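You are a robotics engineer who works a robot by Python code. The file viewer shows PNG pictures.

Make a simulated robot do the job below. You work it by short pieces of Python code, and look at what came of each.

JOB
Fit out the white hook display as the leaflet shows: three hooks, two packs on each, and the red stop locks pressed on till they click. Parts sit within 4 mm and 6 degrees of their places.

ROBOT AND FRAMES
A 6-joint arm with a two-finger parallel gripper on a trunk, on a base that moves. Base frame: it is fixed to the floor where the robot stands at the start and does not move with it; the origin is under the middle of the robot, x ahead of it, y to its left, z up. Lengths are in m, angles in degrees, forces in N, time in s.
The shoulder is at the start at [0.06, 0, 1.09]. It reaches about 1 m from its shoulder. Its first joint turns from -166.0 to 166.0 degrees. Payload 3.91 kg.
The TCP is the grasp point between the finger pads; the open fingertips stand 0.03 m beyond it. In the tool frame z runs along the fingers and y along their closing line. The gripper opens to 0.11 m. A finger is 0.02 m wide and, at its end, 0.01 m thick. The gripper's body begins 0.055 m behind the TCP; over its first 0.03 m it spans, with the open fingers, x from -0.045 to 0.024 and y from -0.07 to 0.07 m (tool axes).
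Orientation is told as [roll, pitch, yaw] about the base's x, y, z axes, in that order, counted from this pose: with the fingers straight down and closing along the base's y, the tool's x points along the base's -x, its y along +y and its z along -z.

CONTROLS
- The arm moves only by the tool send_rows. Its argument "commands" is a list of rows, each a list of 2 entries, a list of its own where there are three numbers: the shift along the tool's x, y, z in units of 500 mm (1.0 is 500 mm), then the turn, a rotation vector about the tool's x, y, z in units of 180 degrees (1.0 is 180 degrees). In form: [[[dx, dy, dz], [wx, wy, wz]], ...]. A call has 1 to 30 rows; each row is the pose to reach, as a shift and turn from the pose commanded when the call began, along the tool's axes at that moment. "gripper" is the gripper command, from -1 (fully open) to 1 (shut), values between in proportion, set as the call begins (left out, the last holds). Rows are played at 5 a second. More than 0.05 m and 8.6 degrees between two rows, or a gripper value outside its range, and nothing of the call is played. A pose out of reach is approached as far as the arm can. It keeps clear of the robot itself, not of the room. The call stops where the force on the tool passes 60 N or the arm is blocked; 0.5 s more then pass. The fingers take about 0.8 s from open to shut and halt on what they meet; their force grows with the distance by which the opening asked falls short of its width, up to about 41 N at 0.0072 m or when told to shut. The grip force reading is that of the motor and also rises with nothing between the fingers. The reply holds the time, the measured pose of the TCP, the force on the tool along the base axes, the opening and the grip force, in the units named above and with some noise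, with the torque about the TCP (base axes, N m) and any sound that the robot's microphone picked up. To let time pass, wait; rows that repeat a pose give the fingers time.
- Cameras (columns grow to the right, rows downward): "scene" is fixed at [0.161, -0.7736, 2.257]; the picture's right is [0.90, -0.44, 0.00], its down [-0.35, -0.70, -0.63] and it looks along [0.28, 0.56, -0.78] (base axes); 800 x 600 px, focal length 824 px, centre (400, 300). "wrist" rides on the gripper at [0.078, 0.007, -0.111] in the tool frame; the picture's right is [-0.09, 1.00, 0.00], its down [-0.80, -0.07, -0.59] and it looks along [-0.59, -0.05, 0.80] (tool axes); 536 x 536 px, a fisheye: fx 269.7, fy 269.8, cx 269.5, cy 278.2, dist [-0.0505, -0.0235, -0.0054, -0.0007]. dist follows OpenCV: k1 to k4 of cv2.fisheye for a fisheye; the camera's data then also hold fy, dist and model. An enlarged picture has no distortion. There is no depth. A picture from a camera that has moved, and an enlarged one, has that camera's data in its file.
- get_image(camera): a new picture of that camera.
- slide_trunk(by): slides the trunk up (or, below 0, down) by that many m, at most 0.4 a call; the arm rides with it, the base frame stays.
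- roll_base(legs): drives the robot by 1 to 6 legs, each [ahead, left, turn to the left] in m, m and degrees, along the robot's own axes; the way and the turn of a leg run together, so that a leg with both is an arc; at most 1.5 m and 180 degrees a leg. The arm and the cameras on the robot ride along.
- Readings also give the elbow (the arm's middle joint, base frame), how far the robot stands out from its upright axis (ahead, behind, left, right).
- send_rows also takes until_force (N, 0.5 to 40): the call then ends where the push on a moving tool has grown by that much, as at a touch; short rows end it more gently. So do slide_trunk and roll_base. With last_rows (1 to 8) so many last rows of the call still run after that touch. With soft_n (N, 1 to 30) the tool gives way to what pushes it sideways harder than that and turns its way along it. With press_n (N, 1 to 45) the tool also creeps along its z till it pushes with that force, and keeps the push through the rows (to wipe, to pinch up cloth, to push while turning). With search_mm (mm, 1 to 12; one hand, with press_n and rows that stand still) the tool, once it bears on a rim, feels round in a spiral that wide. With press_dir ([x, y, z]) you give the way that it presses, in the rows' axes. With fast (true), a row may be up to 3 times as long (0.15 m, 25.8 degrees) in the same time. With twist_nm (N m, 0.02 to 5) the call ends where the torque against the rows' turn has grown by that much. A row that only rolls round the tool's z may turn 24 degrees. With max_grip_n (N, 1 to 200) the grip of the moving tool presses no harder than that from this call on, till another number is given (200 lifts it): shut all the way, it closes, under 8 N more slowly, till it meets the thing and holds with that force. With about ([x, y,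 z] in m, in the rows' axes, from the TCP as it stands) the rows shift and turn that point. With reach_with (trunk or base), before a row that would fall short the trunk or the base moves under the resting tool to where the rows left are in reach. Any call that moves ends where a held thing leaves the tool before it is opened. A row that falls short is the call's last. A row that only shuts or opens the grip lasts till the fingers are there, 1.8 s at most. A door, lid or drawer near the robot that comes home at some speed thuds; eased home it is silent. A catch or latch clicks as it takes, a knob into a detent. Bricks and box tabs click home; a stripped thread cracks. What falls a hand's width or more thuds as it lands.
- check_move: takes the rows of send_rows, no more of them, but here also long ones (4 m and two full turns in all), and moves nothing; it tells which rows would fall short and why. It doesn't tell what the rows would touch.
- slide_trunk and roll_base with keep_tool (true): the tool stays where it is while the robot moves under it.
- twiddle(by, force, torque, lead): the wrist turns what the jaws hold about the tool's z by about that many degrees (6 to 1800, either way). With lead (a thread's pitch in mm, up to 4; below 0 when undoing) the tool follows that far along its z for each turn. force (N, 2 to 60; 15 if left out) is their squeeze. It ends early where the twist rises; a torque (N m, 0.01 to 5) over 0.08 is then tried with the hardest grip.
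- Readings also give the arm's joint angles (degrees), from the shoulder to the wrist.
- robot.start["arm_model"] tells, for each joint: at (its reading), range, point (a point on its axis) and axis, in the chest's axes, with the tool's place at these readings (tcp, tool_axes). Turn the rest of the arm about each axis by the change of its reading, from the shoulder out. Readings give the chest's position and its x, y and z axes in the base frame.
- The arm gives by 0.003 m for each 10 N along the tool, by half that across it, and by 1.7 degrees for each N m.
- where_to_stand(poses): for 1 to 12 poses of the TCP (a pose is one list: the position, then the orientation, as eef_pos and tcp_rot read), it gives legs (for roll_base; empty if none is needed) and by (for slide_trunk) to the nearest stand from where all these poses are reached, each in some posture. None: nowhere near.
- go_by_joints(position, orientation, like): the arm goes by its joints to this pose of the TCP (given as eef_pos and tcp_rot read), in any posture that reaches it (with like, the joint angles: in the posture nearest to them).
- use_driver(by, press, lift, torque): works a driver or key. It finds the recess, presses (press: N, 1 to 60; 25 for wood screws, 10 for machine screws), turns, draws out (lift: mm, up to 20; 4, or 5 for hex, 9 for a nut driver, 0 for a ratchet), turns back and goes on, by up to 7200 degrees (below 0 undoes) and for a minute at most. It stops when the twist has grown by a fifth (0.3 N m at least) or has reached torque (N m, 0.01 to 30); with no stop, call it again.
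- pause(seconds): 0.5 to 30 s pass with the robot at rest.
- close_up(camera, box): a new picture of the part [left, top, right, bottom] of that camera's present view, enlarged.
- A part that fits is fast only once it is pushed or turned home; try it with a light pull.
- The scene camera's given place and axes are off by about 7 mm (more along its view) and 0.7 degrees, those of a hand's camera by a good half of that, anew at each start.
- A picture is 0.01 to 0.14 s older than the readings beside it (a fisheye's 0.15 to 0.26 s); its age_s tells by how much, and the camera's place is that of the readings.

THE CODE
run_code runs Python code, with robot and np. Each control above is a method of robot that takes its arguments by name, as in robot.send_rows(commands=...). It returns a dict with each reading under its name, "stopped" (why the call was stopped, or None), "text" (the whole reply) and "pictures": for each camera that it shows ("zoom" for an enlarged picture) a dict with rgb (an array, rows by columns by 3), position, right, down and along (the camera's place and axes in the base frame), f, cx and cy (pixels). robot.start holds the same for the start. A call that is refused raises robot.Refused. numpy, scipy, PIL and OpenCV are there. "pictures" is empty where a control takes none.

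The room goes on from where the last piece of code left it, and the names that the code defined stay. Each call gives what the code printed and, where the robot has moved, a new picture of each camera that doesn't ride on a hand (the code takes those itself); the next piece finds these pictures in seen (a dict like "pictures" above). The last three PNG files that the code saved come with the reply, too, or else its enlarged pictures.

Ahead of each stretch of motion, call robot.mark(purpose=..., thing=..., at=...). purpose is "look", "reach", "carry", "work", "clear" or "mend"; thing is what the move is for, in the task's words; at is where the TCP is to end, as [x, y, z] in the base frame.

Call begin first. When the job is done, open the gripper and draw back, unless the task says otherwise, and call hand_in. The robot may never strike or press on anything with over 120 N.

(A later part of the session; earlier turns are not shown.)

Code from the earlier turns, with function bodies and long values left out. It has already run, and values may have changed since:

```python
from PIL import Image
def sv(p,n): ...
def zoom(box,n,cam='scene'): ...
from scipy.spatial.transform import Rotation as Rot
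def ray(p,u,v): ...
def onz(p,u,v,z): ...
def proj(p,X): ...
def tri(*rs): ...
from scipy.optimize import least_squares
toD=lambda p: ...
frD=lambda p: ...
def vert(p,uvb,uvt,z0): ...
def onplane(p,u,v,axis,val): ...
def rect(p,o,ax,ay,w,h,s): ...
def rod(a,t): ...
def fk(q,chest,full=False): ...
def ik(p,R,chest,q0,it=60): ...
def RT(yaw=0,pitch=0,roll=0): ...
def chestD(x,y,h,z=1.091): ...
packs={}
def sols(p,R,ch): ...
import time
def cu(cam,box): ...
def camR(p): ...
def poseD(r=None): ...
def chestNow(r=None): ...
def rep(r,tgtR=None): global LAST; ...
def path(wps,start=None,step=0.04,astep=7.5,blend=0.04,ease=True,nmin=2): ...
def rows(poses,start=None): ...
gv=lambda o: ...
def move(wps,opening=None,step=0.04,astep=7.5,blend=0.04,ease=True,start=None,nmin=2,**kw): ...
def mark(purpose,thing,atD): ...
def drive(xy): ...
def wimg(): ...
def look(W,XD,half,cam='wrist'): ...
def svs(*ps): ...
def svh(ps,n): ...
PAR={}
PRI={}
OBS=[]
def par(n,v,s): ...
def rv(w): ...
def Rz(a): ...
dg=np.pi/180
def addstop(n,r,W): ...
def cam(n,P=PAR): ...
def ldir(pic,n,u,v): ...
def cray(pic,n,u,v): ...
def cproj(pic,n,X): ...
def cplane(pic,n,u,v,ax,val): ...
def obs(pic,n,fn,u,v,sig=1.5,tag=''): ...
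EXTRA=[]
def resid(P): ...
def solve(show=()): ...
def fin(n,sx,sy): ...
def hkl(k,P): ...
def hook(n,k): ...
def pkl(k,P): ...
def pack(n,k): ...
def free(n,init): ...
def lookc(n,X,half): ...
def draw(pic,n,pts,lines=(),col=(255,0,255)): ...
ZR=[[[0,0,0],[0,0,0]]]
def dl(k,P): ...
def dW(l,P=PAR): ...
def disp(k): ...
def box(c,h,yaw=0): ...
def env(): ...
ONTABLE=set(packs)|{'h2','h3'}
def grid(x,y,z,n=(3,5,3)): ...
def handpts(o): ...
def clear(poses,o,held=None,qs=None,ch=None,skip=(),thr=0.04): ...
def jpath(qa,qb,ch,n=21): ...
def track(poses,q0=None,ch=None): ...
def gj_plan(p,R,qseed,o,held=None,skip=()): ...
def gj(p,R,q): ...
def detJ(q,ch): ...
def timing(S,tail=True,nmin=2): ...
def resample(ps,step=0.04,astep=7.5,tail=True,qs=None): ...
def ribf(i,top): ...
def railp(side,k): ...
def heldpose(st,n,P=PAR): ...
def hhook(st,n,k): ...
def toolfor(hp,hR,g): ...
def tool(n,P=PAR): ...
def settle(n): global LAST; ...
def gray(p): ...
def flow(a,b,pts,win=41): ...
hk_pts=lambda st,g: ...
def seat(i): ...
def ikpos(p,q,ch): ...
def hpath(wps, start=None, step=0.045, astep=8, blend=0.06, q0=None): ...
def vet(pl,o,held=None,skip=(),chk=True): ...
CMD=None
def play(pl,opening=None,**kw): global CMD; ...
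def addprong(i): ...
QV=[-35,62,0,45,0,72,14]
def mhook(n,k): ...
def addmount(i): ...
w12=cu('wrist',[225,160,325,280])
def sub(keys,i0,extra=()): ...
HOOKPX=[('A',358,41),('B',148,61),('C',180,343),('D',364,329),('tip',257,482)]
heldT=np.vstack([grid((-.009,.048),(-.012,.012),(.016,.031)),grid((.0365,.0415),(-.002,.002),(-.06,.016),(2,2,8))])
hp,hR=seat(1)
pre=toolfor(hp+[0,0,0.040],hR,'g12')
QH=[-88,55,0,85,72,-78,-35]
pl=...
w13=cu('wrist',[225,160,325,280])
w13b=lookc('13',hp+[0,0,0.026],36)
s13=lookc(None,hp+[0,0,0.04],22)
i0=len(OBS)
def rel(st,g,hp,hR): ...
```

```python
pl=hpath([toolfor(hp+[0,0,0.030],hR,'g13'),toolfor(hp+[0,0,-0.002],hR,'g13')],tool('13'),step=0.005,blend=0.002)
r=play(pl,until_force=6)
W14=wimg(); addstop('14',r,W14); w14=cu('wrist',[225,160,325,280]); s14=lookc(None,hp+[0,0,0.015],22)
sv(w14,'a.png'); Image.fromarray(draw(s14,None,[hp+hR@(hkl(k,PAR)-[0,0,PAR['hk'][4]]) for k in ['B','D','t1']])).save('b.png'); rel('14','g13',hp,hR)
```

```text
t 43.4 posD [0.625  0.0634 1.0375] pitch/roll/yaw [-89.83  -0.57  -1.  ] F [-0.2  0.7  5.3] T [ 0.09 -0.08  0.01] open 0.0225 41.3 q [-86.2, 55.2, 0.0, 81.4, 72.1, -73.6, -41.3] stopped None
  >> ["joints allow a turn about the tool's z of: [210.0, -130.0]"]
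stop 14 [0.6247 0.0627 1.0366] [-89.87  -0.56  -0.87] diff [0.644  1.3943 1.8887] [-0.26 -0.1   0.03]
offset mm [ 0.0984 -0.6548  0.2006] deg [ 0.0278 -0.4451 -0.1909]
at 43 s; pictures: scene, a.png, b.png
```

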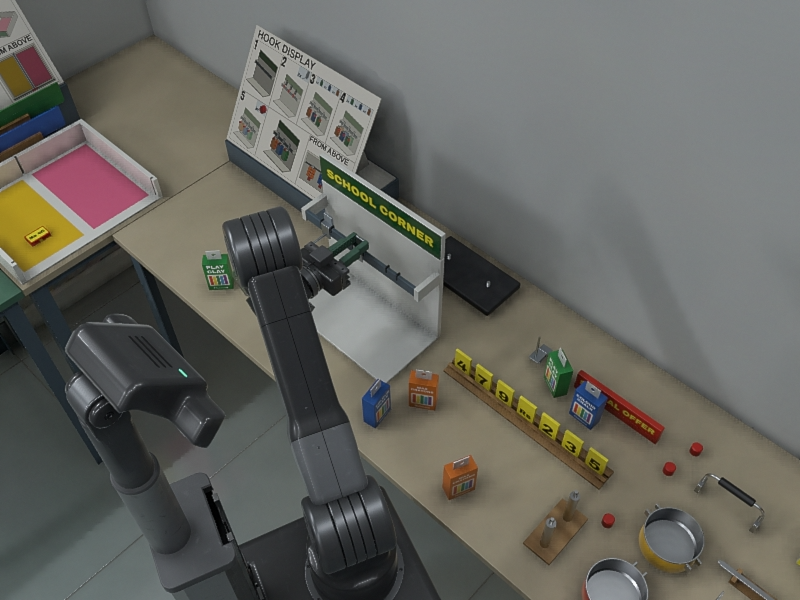

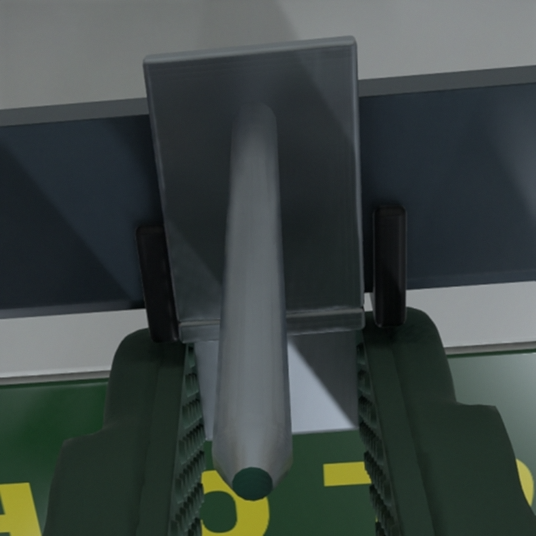

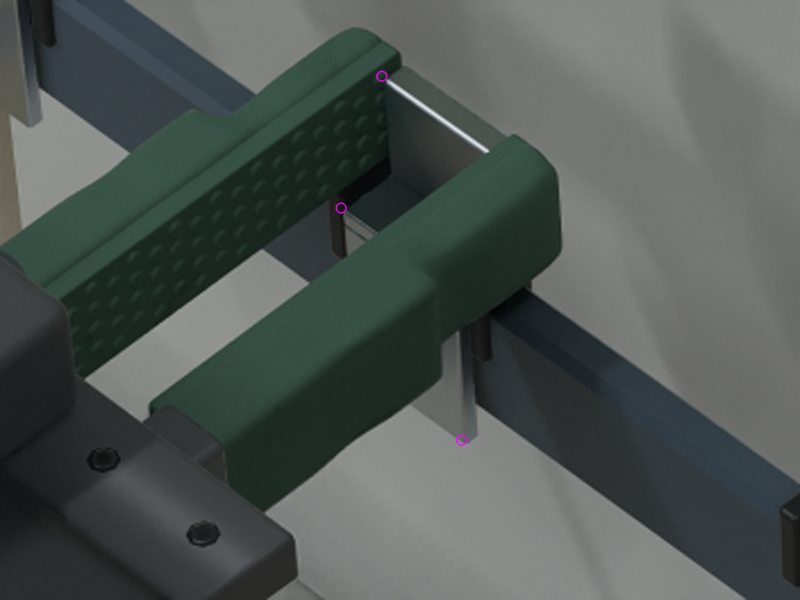

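```python
addprong(1)
h=PAR['h3']; g3=np.array([h[0],h[1],PAR['zt'][0]+0.0304])+Rz(h[2])@[0.039,0,0]
pl=hpath([(CMD[0]+[-0.06,0,0.02],CMD[1]),([0.56,-0.11,1.06],None),([0.63,-0.22,1.04],None),(g3+[-0.02,0.01,0.145],RT(h[2]),QV),(g3+[0,0,0.07],RT(h[2])),(g3+[0,0,0.025],RT(h[2]))],CMD); c=vet(pl,0.036)
mark('clear','hook',CMD[0]+[-0.06,0,0.02])
r=rep(robot.send_rows(commands=ZR,gripper=gv(0.036)))
W15=wimg(); addstop('15',r,W15); w15=cu('wrist',[225,160,325,280])
mark('reach','hook',g3)
r=play(pl)
W16=settle('16'); w16=cu('wrist',[225,150,325,270]); w16b=lookc('16',[*PAR['grB'][:2],0.885],60); s16=cu('scene',[310,222,370,282])
svh([w15,draw(w16,'16',[hook('h3',k)(PAR) for k in ['A','B','C','D','t1','t2','tip']])],'a.png'); sv(s16,'b.png')
```

```text
clear 61 [(('fing', 'rail'), (0.0016, 0)), (('fing', 'tab1'), (0.0056, 0)), (('body', 'prong1'), (0.0127, 0)), (('body', 'grB'), (0.0224, 60)), (('fing', 'h3'), (0.0226, 54)), (('body', 'h3'), (0.0237, 60)), (('body', 'prong0'), (0.0247, 0))]
track end [-33.  67.   0.  56.   0.  56.  11.] maxerr 0.0 max dq 11.4 min|j6| 4.2
rows 19 plan end [-33.  67.   0.  56.   0.  56.  11.] dev 0.1 every row is in reach
t 45.8 posD [0.6263 0.063  1.0354] pitch/roll/yaw [-89.8   -0.67  -1.  ] F [-0.2  0.5 -0.1] T [-0.01 -0.02  0.  ] open 0.0358 0.0 q [-86.1, 55.3, 0.0, 81.4, 72.0, -73.5, -41.2] stopped None
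  >> ['mean force: [-0.27, 0.23, -0.47]', "joints allow a turn about the tool's z of: [210.0, -130.0]"]
stop 15 [0.6259 0.0625 1.0346] [-89.82  -0.62  -0.85] diff [0.7716 1.0571 1.6433] [-0.3  -0.05  0.09]
t 50.8 posD [ 0.8433 -0.3023  0.8569] pitch/roll/yaw [-0.1 -0.1  0.7] F [-0.4 -0.   0. ] T [-0.01 -0.02  0.02] open 0.0358 0.1 q [-33.2, 66.8, 0.0, 57.1, -0.1, 55.9, 11.3] stopped None
  >> ["joints allow a turn about the tool's z of: [160.0, -180.0]"]
['mean force: [-0.33, -0.02, -0.17]']
stop 16 [ 0.8425 -0.3023  0.8563] [-0.09 -0.04  0.67] diff [1.8399 0.1935 0.982 ] [-0.12  0.01  0.05]
at 51 s; pictures: scene, a.png, b.png
```

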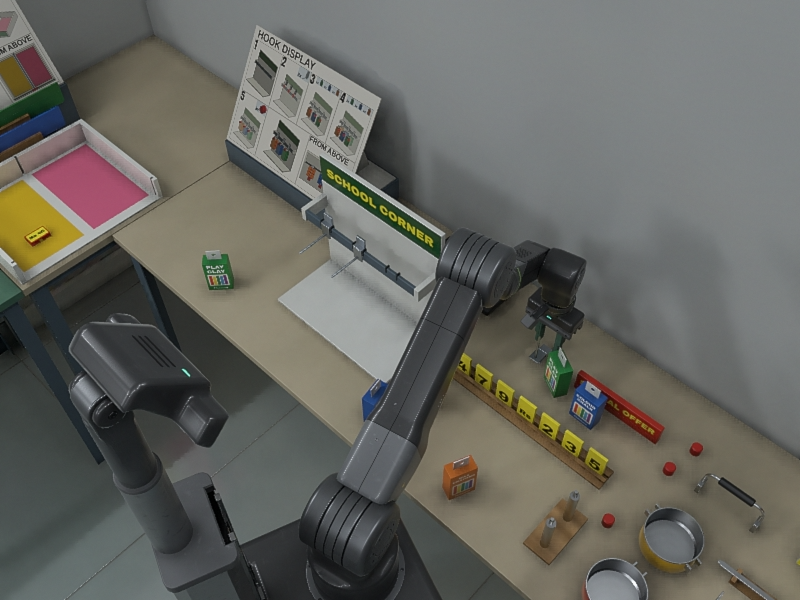

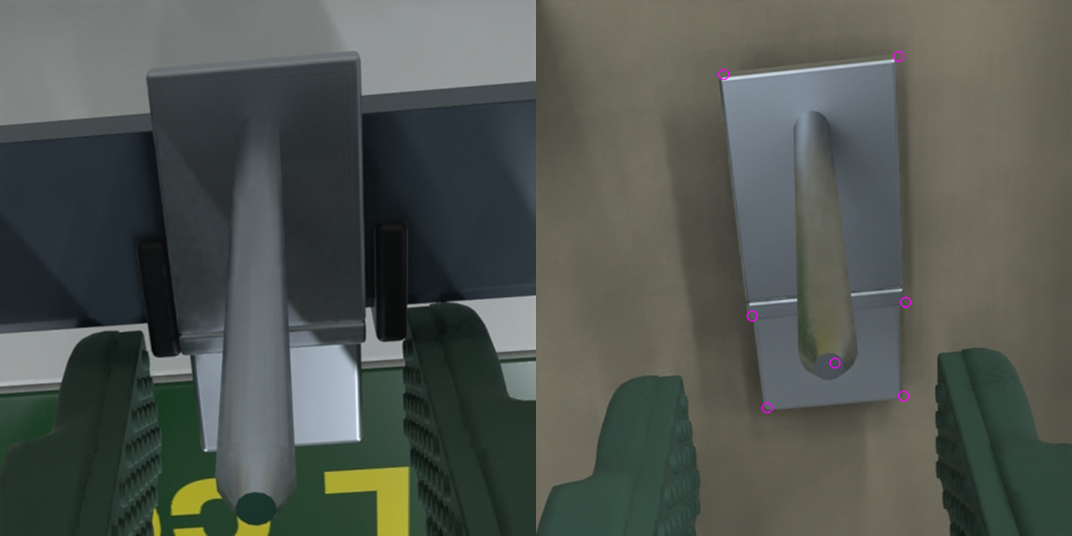

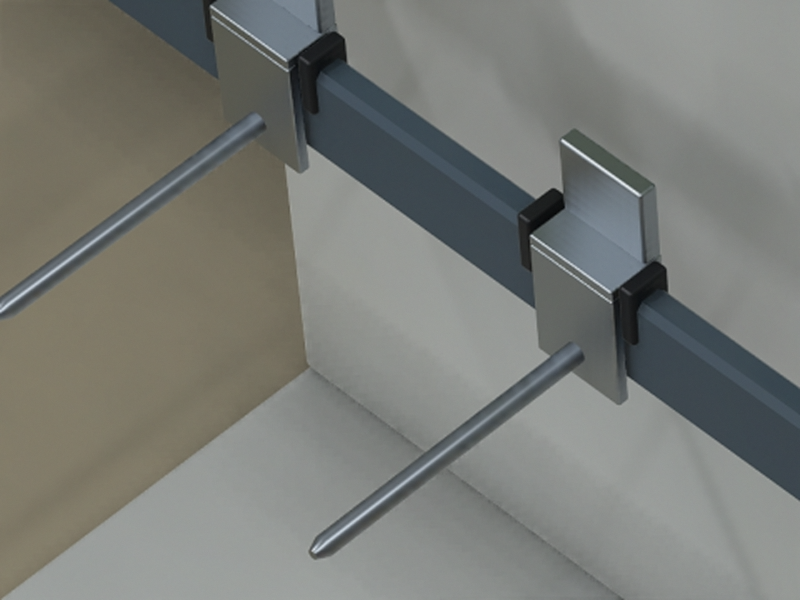

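```python
addmount(1); PRI['st15'][1][:3]=0.0008
for k,u,v in [('tip',314,554),('C',612,293),('D',530,235),('t1',561,139),('t2',640,194),('B',618,405)]: obs(s16,None,mhook('m1',k),u,v,tag=k)
for k,u,v in [('A',359,57),('B',147,77),('tip',256,508),('t1',362,441),('t2',203,452)]: obs(w15,'15',mhook('m1',k),u,v,tag=k)
for i,t,u,v in [(4,1,166,356),(3,0,393,222),(3,1,391,341)]: obs(w15,'15',ribf(i,t),u,v,2,tag='rib')
i0=len(OBS)
for k,u,v in [('A',895,59),('B',720,78),('C',748,318),('D',903,303),('t1',900,398),('t2',763,409),('tip',828,366)]: obs(w16,'16',hook('h3',k),u-536,v,tag=k)
sub(['st16'],i0)
pl=hpath([(g3+[0,0,0.012],RT(h[2])),(g3,RT(h[2]))],tool('16'),step=0.006,blend=0.004); vet(pl,0.036,chk=False)
r=play(pl,until_force=3)
if not r['stopped']: r=rep(robot.send_rows(commands=ZR,gripper=1.0))
W17=wimg(); addstop('17',r,W17); w17=cu('wrist',[225,160,325,280]); svh([w12,w17],'a.png')
```

```text
sub cost 1.7 []
  st16 [-0.0002  0.0006  0.      0.      0.0001  0.0001] +- [0.0002 0.0001 0.0004 0.0011 0.0011 0.0013]
clear 61 [(('fing', 'table'), (0.0004, 60)), (('body', 'grB'), (0.0093, 60)), (('body', 'h3'), (0.012, 60)), (('fing', 'grB'), (0.0258, 0)), (('fing', 'h3'), (0.0267, 0)), (('body', 'grBtab'), (0.0267, 11)), (('wrist', 'h3'), (0.0291, 60))]
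track end [-34.  69.   0.  57.  -0.  54.  12.] maxerr 0.0 max dq 0.5 min|j6| 54.0
rows 7 plan end [-34.  69.   0.  57.  -0.  54.  12.] dev 0.0 
t 53.1 posD [ 0.8423 -0.2993  0.8318] pitch/roll/yaw [-0.1 -0.1  0.7] F [-0.1  0.1  0.9] T [ 0.02 -0.01  0.  ] open 0.0358 0.1 q [-33.5, 69.4, 0.0, 56.4, -0.1, 54.1, 11.7] stopped None
  >> ["joints allow a turn about the tool's z of: [160.0, -180.0]"]
t 53.9 posD [ 0.8427 -0.2995  0.8316] pitch/roll/yaw [ 0.  -0.1  0.7] F [0.8 0.3 0.4] T [0.01 0.02 0.  ] open 0.0228 41.0 q [-33.5, 69.4, 0.0, 56.2, -0.2, 54.2, 11.6] stopped None
  >> ['mean force: [-0.08, 0.1, -0.01]', "joints allow a turn about the tool's z of: [160.0, -180.0]"]
stop 17 [ 0.843  -0.299   0.8312] [-0.02 -0.05  0.74] diff [-0.5292 -1.0362  0.749 ] [-0.1  -0.04 -0.07]
at 54 s; pictures: scene, a.png
```

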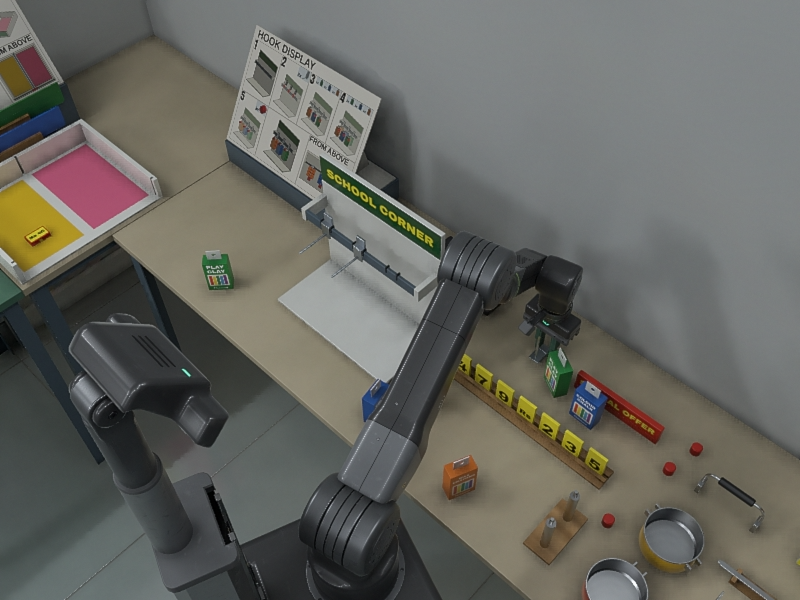

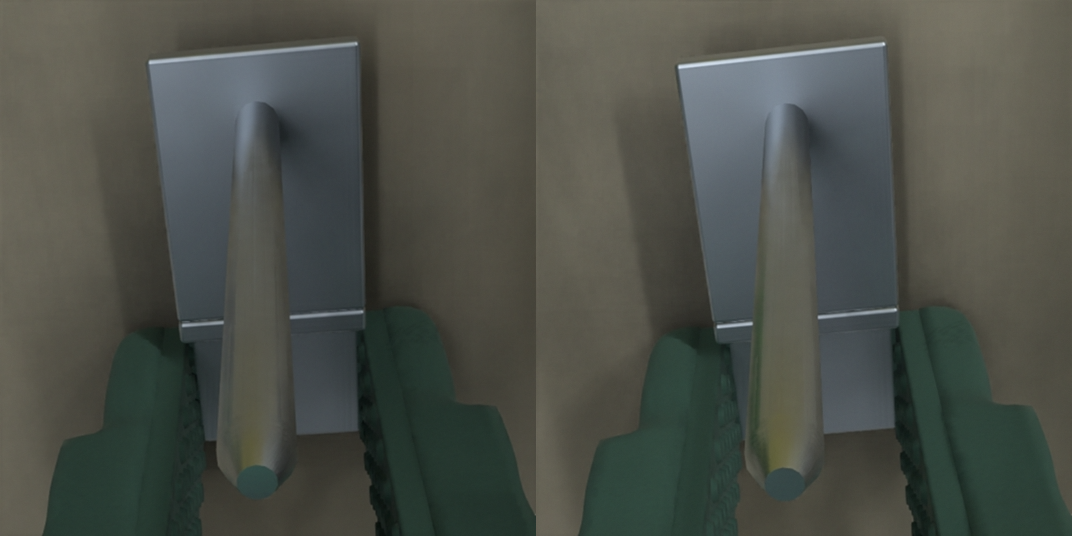

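```python
i0=len(OBS); par('g17',[.039,0,.0168,0,0,0],[.002,.0005,.001,.5*dg,.3*dg,1*dg])
for k,u,v in [('A',886,41),('B',677,66),('C',715,343),('D',898,327),('tip',784,484)]: obs(w17,'17',hhook('17','g17',k),u-536,v,tag=k)
sub(['g17'],i0); ONTABLE.discard('h3')
hp,hR=seat(2); pre=toolfor(hp+[0,0,0.042],hR,'g17'); s0=tool('17')
pl=hpath([(s0[0]+[0,0.005,0.07],s0[1]),(s0[0]+[-0.03,0.02,0.15],s0[1]),([0.62,-0.22,1.06],None),([0.56,-0.13,1.085],None),(pre[0]+[-0.045,0,0.012],pre[1],QH),pre],s0); c=vet(pl,0.023,heldT,skip=('table',))
if c>0.005:
    mark('carry','hook',toolfor(hp,hR,'g17')[0])
    r=play(pl)
    W18=settle('18'); w18=cu('wrist',[225,160,325,280]); w18b=lookc('18',hp+[0,0,0.026],38); s18=lookc(None,hp+[0,0,0.04],22)
    svh([w18,draw(w18b,'18',hk_pts('18','g17')[:2]+[ribf(i,t)(PAR) for i in (5,6) for t in (0,1)])],'a.png')
    Image.fromarray(draw(s18,None,hk_pts('18','g17'))).save('b.png'); rel('18','g17',hp,hR)
```

```text
sub cost 2.7 []
  g17 [ 0.0402 -0.0004  0.0166 -0.0026 -0.0044 -0.0047] +- [0.0002 0.0001 0.0005 0.0017 0.0023 0.0046]
clear 61 [(('held', 'rail'), (0.0076, 60)), (('body', 'grB'), (0.0098, 0)), (('body', 'grBtab'), (0.0274, 0)), (('held', 'grB'), (0.0274, 0)), (('fing', 'grB'), (0.0328, 0)), (('wrist', 'grBtab'), (0.0376, 0))]
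track end [-82.  45.   0.  96.  67. -72. -35.] maxerr 0.0 max dq 11.5 min|j6| 1.5
rows 19 plan end [-82.  45.   0.  96.  67. -72. -35.] dev 0.0 every row is in reach
t 58.7 posD [ 0.6242 -0.0312  1.0781] pitch/roll/yaw [-89.74   0.15  -0.3 ] F [ 0.2  0.  -0.7] T [-0.   -0.01  0.  ] open 0.023 41.3 q [-81.5, 44.9, 0.0, 96.4, 66.6, -72.0, -34.7] stopped None
  >> ["joints allow a turn about the tool's z of: [200.0, -130.0]"]
['mean force: [-0.26, 0.18, 0.03]']
stop 18 [ 0.6239 -0.0316  1.0776] [-89.72   0.15  -0.37] diff [0.3781 0.8584 1.1398] [-0.06 -0.13 -0.09]
offset mm [ 0.4285  0.3303 41.5449] deg [-0.118   0.0336  0.162 ]
at 59 s; pictures: scene, a.png, b.png
```

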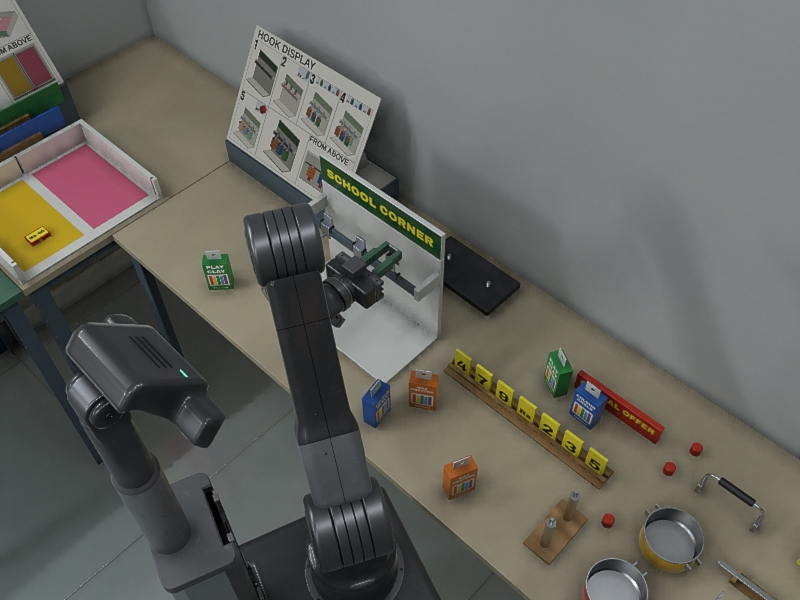

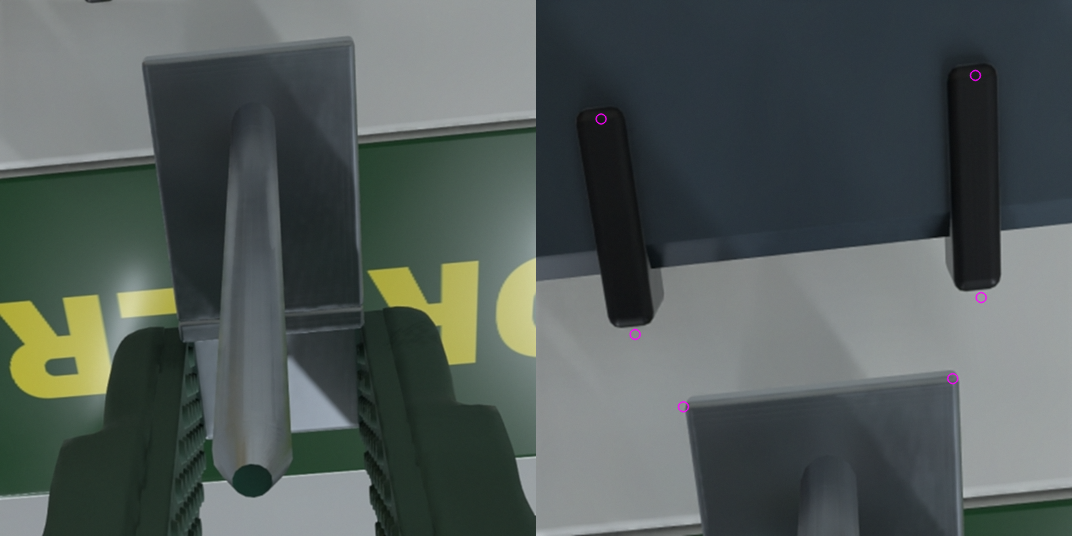

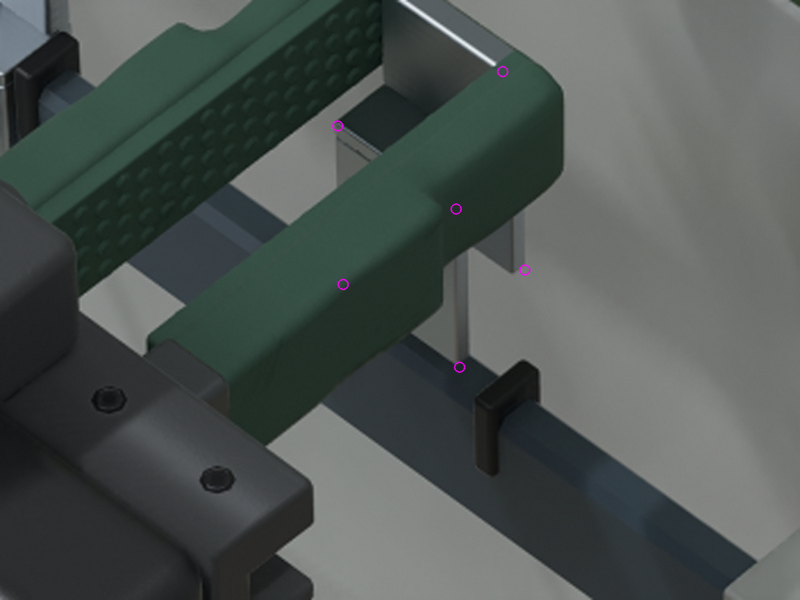

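```python
i0=len(OBS); par('g18',[.0403,0,.0166,0,0,0],[.001,.0003,.0007,.5*dg,.7*dg,1*dg]); PRI['st18'][1][:3]=0.001
for k,u,v in [('A',354,42),('B',142,64),('C',180,342),('D',363,327),('tip',252,480)]: obs(w18,'18',hhook('18','g18',k),u,v,tag=k)
for i,t,u,v in [(6,0,599,108),(6,1,632,327),(5,0,972,65),(5,1,978,290)]: obs(w18b,'18',ribf(i,t),u-536,v,2,tag='rib')
for k,u,v in [('B',456,363),('D',335,124)]: obs(s18,None,hhook('18','g18',k),u,v,2,tag=k)
sub(['g18','st18'],i0); rel('18','g18',hp,hR)
pl=hpath([toolfor(hp+[0,0,0.031],hR,'g18'),toolfor(hp+[0,0,-0.002],hR,'g18')],tool('18'),step=0.005,blend=0.002)
r=play(pl,until_force=6)
W19=wimg(); addstop('19',r,W19); w19=cu('wrist',[225,160,325,280]); s19=lookc(None,hp+[0,0,0.015],22)
sv(w19,'a.png'); Image.fromarray(draw(s19,None,[hp+hR@(hkl(k,PAR)-[0,0,PAR['hk'][4]]) for k in ['B','D','t1']])).save('b.png'); rel('19','g18',hp,hR)
```

```text
sub cost 3.1 []
  g18 [ 0.0402 -0.0001  0.0165 -0.0028 -0.0077  0.0015] +- [0.0001 0.0001 0.0003 0.0017 0.0021 0.0044]
  st18 [-0.0001  0.0002  0.0007 -0.0001  0.      0.    ] +- [0.0004 0.0001 0.0001 0.0013 0.0014 0.0014]
offset mm [ 0.2536  0.7911 42.1431] deg [ 0.2248 -0.1564  0.1678]
t 61.6 posD [ 0.624  -0.0317  1.0377] pitch/roll/yaw [-89.9    0.18  -0.6 ] F [-0.6 -1.3  4.7] T [-0.06 -0.1  -0.04] open 0.023 41.2 q [-81.8, 51.1, 0.0, 96.1, 65.1, -74.7, -29.1] stopped None
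  >> ["joints allow a turn about the tool's z of: [200.0, -140.0]"]
stop 19 [ 0.6235 -0.0322  1.0362] [-89.97   0.17  -0.46] diff [0.9399 0.9276 3.0569] [-0.28 -0.13 -0.01]
offset mm [ 0.1589 -0.0394  0.1062] deg [ 0.254  -0.4105  0.0779]
at 62 s; pictures: scene, a.png, b.png
```

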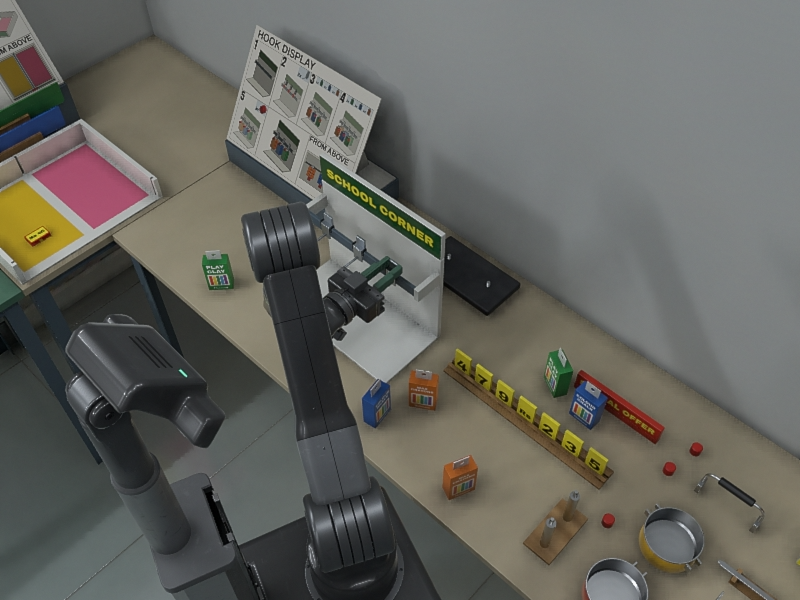

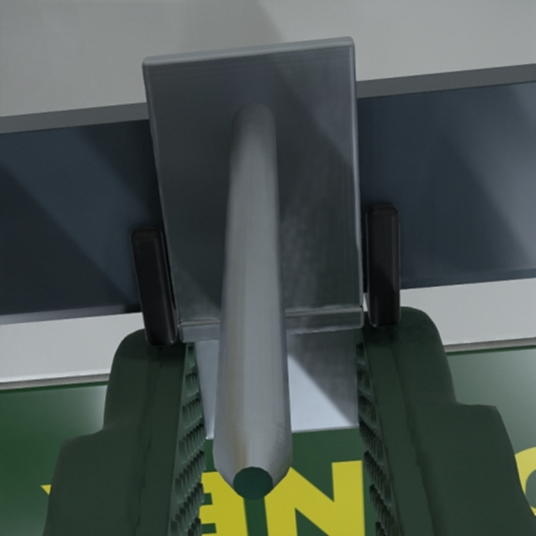

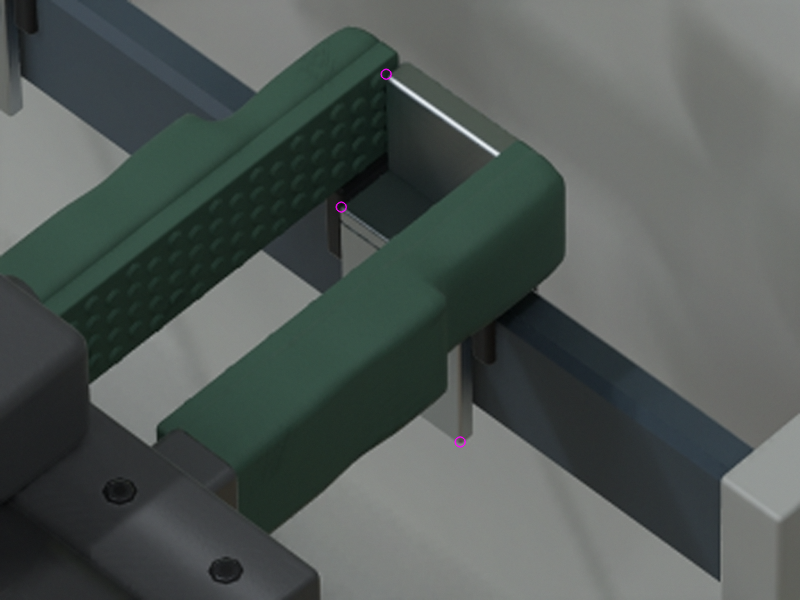

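```python
addprong(2)
mark('clear','hook',CMD[0]+[-0.07,0,0.02])
r=rep(robot.send_rows(commands=ZR,gripper=gv(0.04)))
W20=wimg(); addstop('20',r,W20); PRI['st20'][1][:3]=0.0008; w20=cu('wrist',[225,160,325,280]); sv(w20,'a.png')
t=time.time(); solve(['sc','wm','zt','disp','m0','m1']+list(packs)); print(time.time()-t)
GN,GZ=-0.016,0.090
def pgrasp(n):
    a=PAR[n]; return np.array([a[0],a[1],PAR['zt'][0]+GZ])+Rz(a[2])@[GN,0,0],RT(a[2],-45)
gp,gR=pgrasp('orA'); s0=tool('20')
pl=hpath([(s0[0]+[-0.085,0,0.015],s0[1]),([0.51,-0.15,1.04],None),(gp-gR[:,2]*0.06+[0,0,0.04],gR,[-50,50,0,124,0,-40,0]),(gp-gR[:,2]*0.04,gR)],s0); c=vet(pl,0.072)
clear([(gp,gR)],0.072)
```

```text
t 63.2 posD [ 0.6241 -0.0323  1.038 ] pitch/roll/yaw [-89.97   0.09  -0.4 ] F [0.5 0.4 0.2] T [-0.02  0.01 -0.01] open 0.0396 0.0 q [-81.7, 51.1, 0.0, 96.2, 65.0, -74.8, -29.1] stopped None
  >> ['mean force: [-0.06, 0.03, 0.48]', "joints allow a turn about the tool's z of: [200.0, -140.0]"]
stop 20 [ 0.6246 -0.0324  1.0364] [-89.97   0.05  -0.35] diff [-1.1311  0.2417  3.1597] [-0.11 -0.   -0.08]
cost 110.5 n 338 []
sc [ 0.0091 -0.002  -0.0088  0.0027 -0.0118 -0.0012] +- [0.0023 0.002  0.0017 0.0012 0.0013 0.0009]
wm [-0.0037  0.0024 -0.0009  0.0095 -0.0062  0.0033] +- [0.0002 0.0003 0.0003 0.0015 0.001  0.0008]
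zt [0.8001] +- [0.0005]
disp [ 0.6476  0.0627 -0.3593] +- [0.0003 0.0003 0.0775]
m0 [ 0.6412  0.1579  0.996   0.0005 -0.0107 -0.0074] +- [0.0004 0.0004 0.0004 0.0034 0.0035 0.003 ]
m1 [ 0.6406  0.0621  0.9959 -0.0009 -0.0061 -0.0085] +- [0.0003 0.0003 0.0004 0.0029 0.0024 0.0022]
blA [ 0.4774 -0.1451 98.9055] +- [0.0004 0.0005 0.3331]
orA [ 0.5644 -0.1929 31.9836] +- [0.0004 0.0005 0.3718]
orB [ 0.4671 -0.3733 66.6736] +- [0.0006 0.0006 0.2829]
grB [  0.7836  -0.3689 -30.2045] +- [0.0005 0.0005 0.4725]
blB [ 0.7621 -0.4578 -2.8943] +- [0.0007 0.0006 0.5789]
grA [ 0.4828  0.3644 46.3876] +- [0.0006 0.0006 0.2254]
21.22795033454895
clear 61 [(('fing', 'rail'), (0.0042, 0)), (('body', 'prong2'), (0.0141, 0)), (('fing', 'blA'), (0.0159, 60)), (('fing', 'orA'), (0.0163, 60)), (('fing', 'tab2'), (0.0237, 0)), (('fing', 'orAtab'), (0.025, 60)), (('body', 'prong1'), (0.0265, 0))]
track end [-59.  47.   0. 135.   5. -47.   0.] maxerr 0.0 max dq 9.5 min|j6| 39.4
rows 12 plan end [-59.  47.   0. 135.   5. -47.   0.] dev 0.0 every row is in reach
clear 1 [(('fing', 'orA'), (0.008, 0)), (('fing', 'blA'), (0.0099, 0)), (('body', 'blAtab'), (0.02, 0)), (('fing', 'orAtab'), (0.02, 0)), (('body', 'blA'), (0.0239, 0)), (('fing', 'blAtab'), (0.0277, 0))]
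at 63 s; pictures: scene, a.png
```

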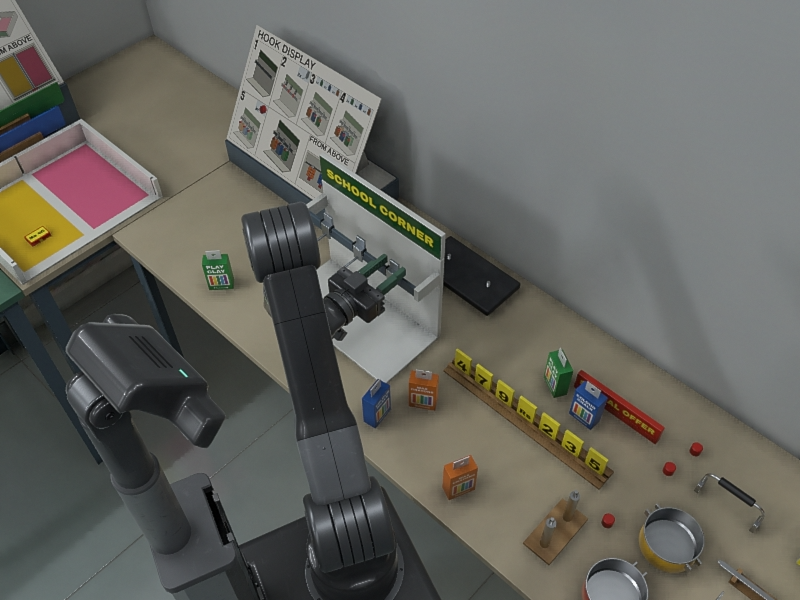

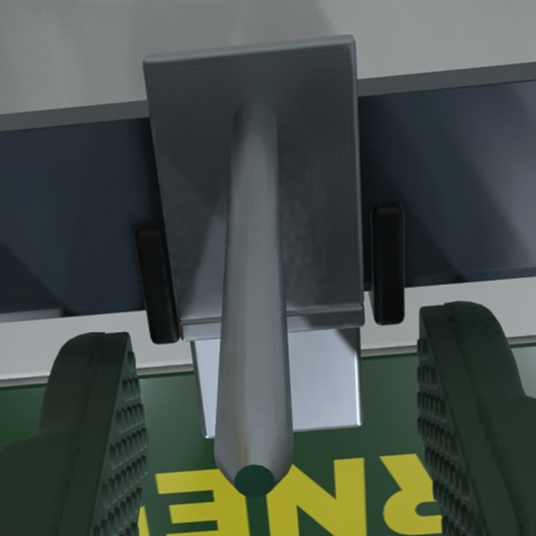

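```python
pl=hpath([(s0[0]+[-0.085,0,0.015],s0[1]),([0.51,-0.15,1.04],None),(gp-gR[:,2]*0.06+[0,0,0.04],gR,[-50,50,0,124,0,-40,0]),(gp,gR)],s0); c=vet(pl,0.072)
mark('reach','orange pack',gp)
r=play(pl,0.072)
def terr(p,R): 
    a,b=poseD(); e=R.T@(a-p); print('tool err mm',e*1000); return e
e=terr(gp,gR)
PBOX=[195,190,355,330]
def grip_pack(n):
    r=rep(robot.send_rows(commands=ZR,gripper=1.0,max_grip_n=18))
    W=wimg(); addstop(n,r,W); PRI['st'+n][1][:3]=0.0008; return W
if abs(e[1])<0.003 and not r['stopped']:
    W21=grip_pack('21'); w21=cu('wrist',[180,110,370,330]); w21b=cu('wrist',[220,240,340,325]); s21=cu('scene',[345,245,405,305])
    svh([w21,w21b],'a.png'); sv(s21,'b.png')
```

```text
clear 61 [(('fing', 'rail'), (0.0042, 0)), (('fing', 'orA'), (0.008, 59)), (('fing', 'blA'), (0.0099, 60)), (('body', 'prong2'), (0.0141, 0)), (('fing', 'orAtab'), (0.02, 58)), (('body', 'blAtab'), (0.02, 60)), (('fing', 'tab2'), (0.0237, 0))]
track end [-58.  52.   0. 130.   5. -47.   0.] maxerr 0.0 max dq 9.3 min|j6| 39.4
rows 13 plan end [-58.  52.   0. 130.   5. -47.   0.] dev 0.0 every row is in reach
t 66.2 posD [ 0.5482 -0.2011  0.8886] pitch/roll/yaw [-44.5    0.21  31.51] F [-0.5 -0.1 -0.3] T [0.01 0.03 0.02] open 0.0714 0.1 q [-58.6, 52.5, 0.0, 129.7, 5.3, -46.8, 0.6] stopped None
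  >> ["joints allow a turn about the tool's z of: [170.0, -170.0]"]
tool err mm [ 2.5064  1.5938 -0.3473]
t 67.8 posD [ 0.5488 -0.2009  0.8874] pitch/roll/yaw [-44.7    0.07  31.77] F [ 0.3 -0.   1.4] T [-0.1  -0.01  0.03] open 0.0548 15.0 q [-58.8, 52.5, 0.0, 129.8, 5.7, -47.1, 0.4] stopped None
  >> ['mean force: [-0.19, -0.15, 0.25]', "joints allow a turn about the tool's z of: [170.0, -170.0]"]
stop 21 [ 0.5473 -0.2008  0.8872] [-44.76   0.08  31.8 ] diff [ 2.8989 -0.2859  0.3223] [-0.06 -0.12 -0.03]
at 68 s; pictures: scene, a.png, b.png
```

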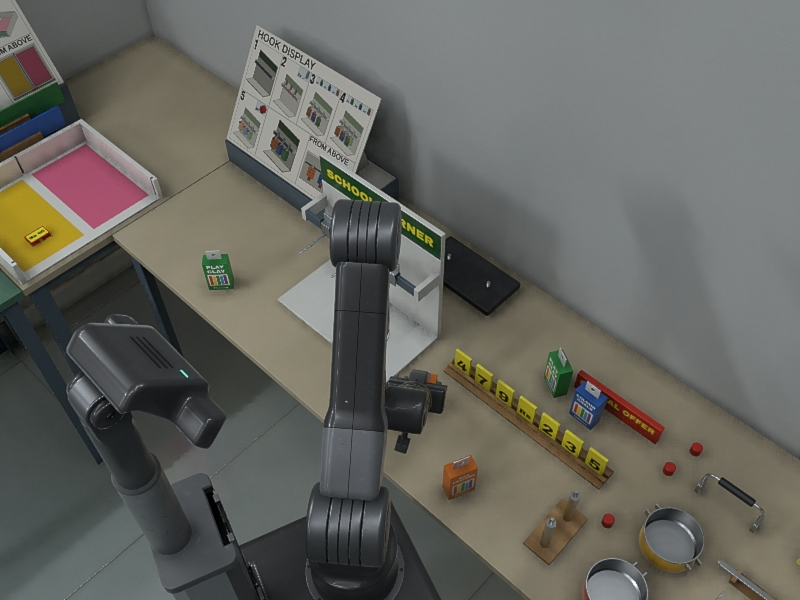

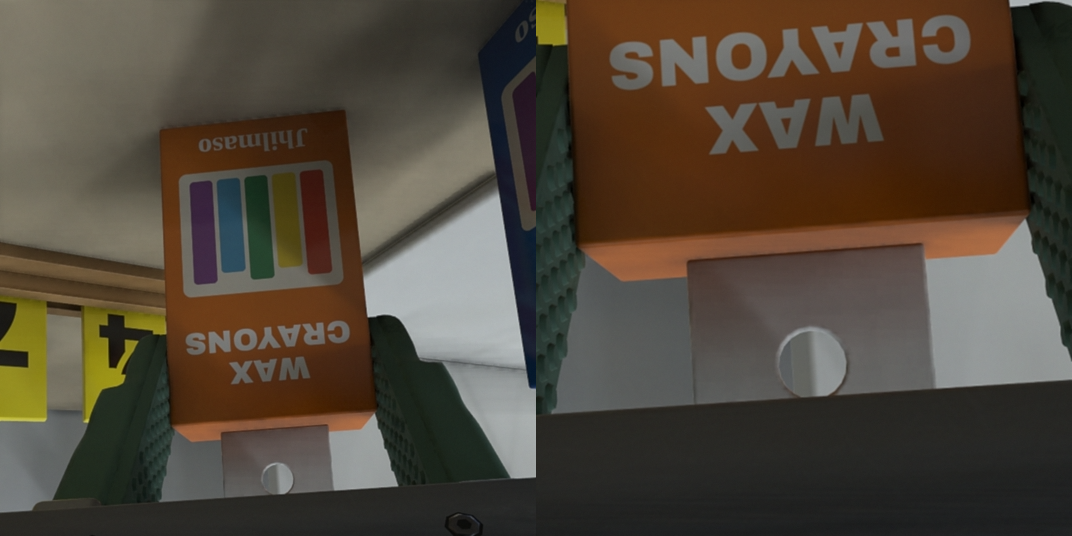

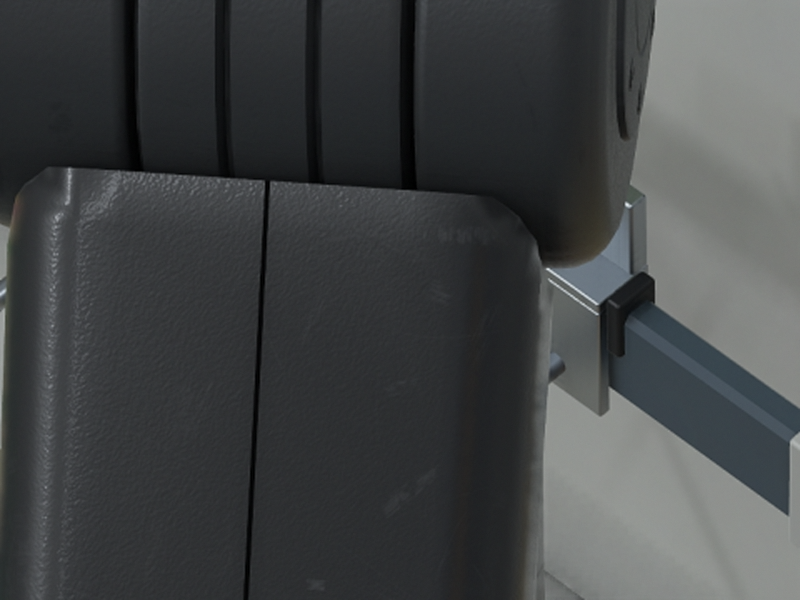

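```python
RN=RT(0,-45).T
def ppose(st,n,P=PAR):
    p,R=tool(st,P); d=P[n]; return p+R@d[:3], R@rv(d[3:])@RN
def hpack(st,n,k):
    def f(P):
        p,R=ppose(st,n,P); return p+R@(pkl(k,P)-pkl('hole',P))
    return f
def ptool(hp,hR,g):
    d=PAR[g]; R=hR@(rv(d[3:])@RN).T; return hp-R@d[:3],R
def fitpack(st,g,name,L):
    p,R=tool(st); i0=len(OBS); h=R.T@(pack(name,'hole')(PAR)-p); print('expected',h)
    par(g,[h[0],0,h[2],0,0,0],[.0015,.0005,.0015,.7*dg,1*dg,.7*dg])
    for pic,k,u,v in L: obs(pic,st,hpack(st,g,k),u,v,tag=k)
    sub([g],i0)
def heldP(g):
    d=PAR[g]; L=np.vstack([grid((-.015,.015),(-.028,.028),(0,.09),(3,5,7)),grid((-.001,.001),(-.016,.016),(.09,.117),(1,5,4))])-pkl('hole',PAR)
    return d[:3]+L@(rv(d[3:])@RN).T
addmount(2)
for k,u,v in [('A',356,41),('B',144,62),('tip',254,481),('t1',361,427),('t2',204,438)]: obs(w20,'20',mhook('m2',k),u,v,tag=k)
for i,t,u,v in [(6,1,165,343),(5,0,389,205),(5,1,389,324)]: obs(w20,'20',ribf(i,t),u,v,2,tag='rib')
for k,u,v in [('B',601,416),('C',600,305)]: obs(s21,None,mhook('m2',k),u,v,tag=k)
sub(['m2','st20'],len(OBS)-10,EXTRA[-1:])
fitpack('21','p21','orA',[(w21,'fbl',345,110),(w21,'fbr',160,128),(w21b,'ftl',492,214),(w21b,'ftr',44,247),(w21b,'btl',462,254),(w21b,'btr',86,281),(w21b,'hole',276,362)])
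ONTABLE.discard('orA')
def prong(i,s):
    b=mhook('m%d'%i,'base')(PAR); t=mhook('m%d'%i,'tip')(PAR); return b+(t-b)/np.linalg.norm(t-b)*s
print([prong(i,0.0755) for i in range(3)])
PR=Rz(PAR['disp'][2]); pre=ptool(prong(0,0.088),PR,'p21'); s0=tool('21')
pl=hpath([(s0[0]+[0,0,0.06],s0[1]),([0.51,-0.12,1.01],RT(22,-45)),(pre[0]+[-0.05,-0.04,0],pre[1]),(pre[0]+[-0.03,0,0],pre[1]),pre],s0); c=vet(pl,0.056,heldP('p21'),skip=('table',))
```

```text
sub cost 3.0 []
  m2 [ 0.6401 -0.0328  0.996   0.0036 -0.0037 -0.0025] +- [0.0002 0.0002 0.0002 0.0031 0.0023 0.0022]
  st20 [-0.0009 -0.0004 -0.0001 -0.0003  0.0001  0.    ] +- [0.0004 0.0001 0.0002 0.0014 0.0014 0.0014]
expected [-0.0251 -0.0023  0.0011]
sub cost 8.2 []
  p21 [-0.0258 -0.      0.0024 -0.0015 -0.0027 -0.0003] +- [0.0003 0.0001 0.0005 0.0057 0.0058 0.0045]
[array([0.5657, 0.1584, 0.9952]), array([0.5651, 0.0627, 0.9954]), array([ 0.5646, -0.0327,  0.9957])]
clear 61 [(('held', 'prong0'), (0.0124, 60)), (('fing', 'blA'), (0.0158, 0)), (('held', 'blA'), (0.017, 19)), (('body', 'blAtab'), (0.0179, 0)), (('body', 'blA'), (0.021, 0)), (('held', 'prong2'), (0.022, 41)), (('held', 'blAtab'), (0.0293, 19))]
track end [-87.  52.   0.  69. 126. -53. -82.] maxerr 0.0 max dq 11.8 min|j6| 18.7
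rows 16 plan end [-87.  52.   0.  69. 126. -53. -82.] dev 0.0 every row is in reach
at 68 s; pictures: scene
```

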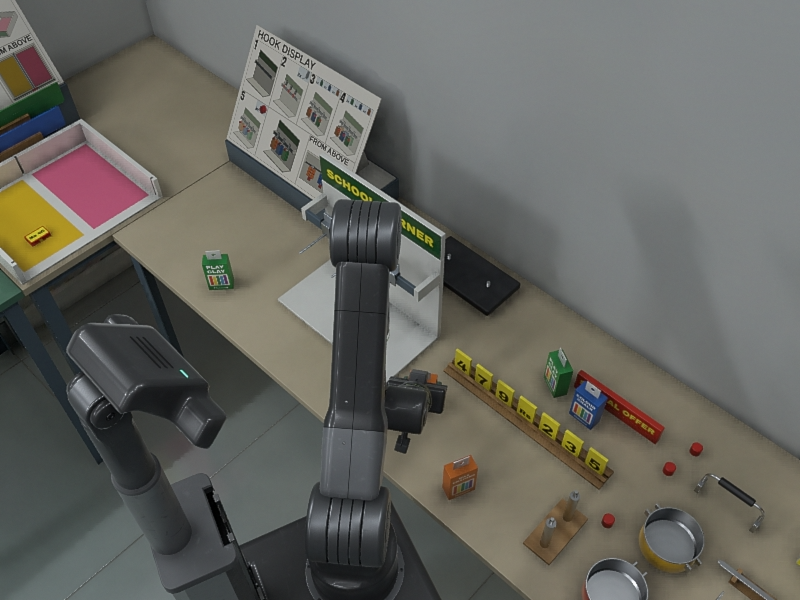

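```python
mark('carry','orange pack',ptool(prong(0,0.016),PR,'p21')[0])
r=play(pl)
HB_=[220,240,340,325]
def prelook(n,i,g):
    settle(n); PRI['st'+n][1][:3]=0.001
    a=cu('wrist',HB_); b=lookc(n,ppose(n,g)[0],20); s=lookc(None,prong(i,0.075),25)
    pts=[ppose(n,g)[0],mhook('m%d'%i,'tip')(PAR)]
    svh([a,b],'a.png'); Image.fromarray(draw(s,None,pts+[hpack(n,g,k)(PAR) for k in ('tabl','tabr')])).save('b.png')
    print('pred hole,tip',[cproj(b,n,X).round(0) for X in pts],'hole-tip mm',(pts[0]-pts[1])*1000)
    return a,b,s
w22,w22b,s22=prelook('22',0,'p21')
```

```text
t 71.5 posD [0.5365 0.1596 0.9805] pitch/roll/yaw [-44.9   -0.07  -0.47] F [ 0.4  0.4 -0.4] T [-0.04 -0.    0.  ] open 0.0548 15.9 q [-87.1, 51.5, 0.0, 68.7, 125.9, -52.9, -82.0] stopped None
  >> ["joints allow a turn about the tool's z of: [250.0, -90.0]"]
['mean force: [-0.2, 0.36, -0.44]']
stop 22 [0.5356 0.1585 0.9803] [-44.94   0.01  -0.34] diff [1.1112 0.0275 1.6254] [-0.3  -0.09 -0.07]
pred hole,tip [array([266., 266.]), array([270., 254.])] hole-tip mm [-10.4404  -0.0854   1.5978]
at 72 s; pictures: scene, a.png, b.png
```

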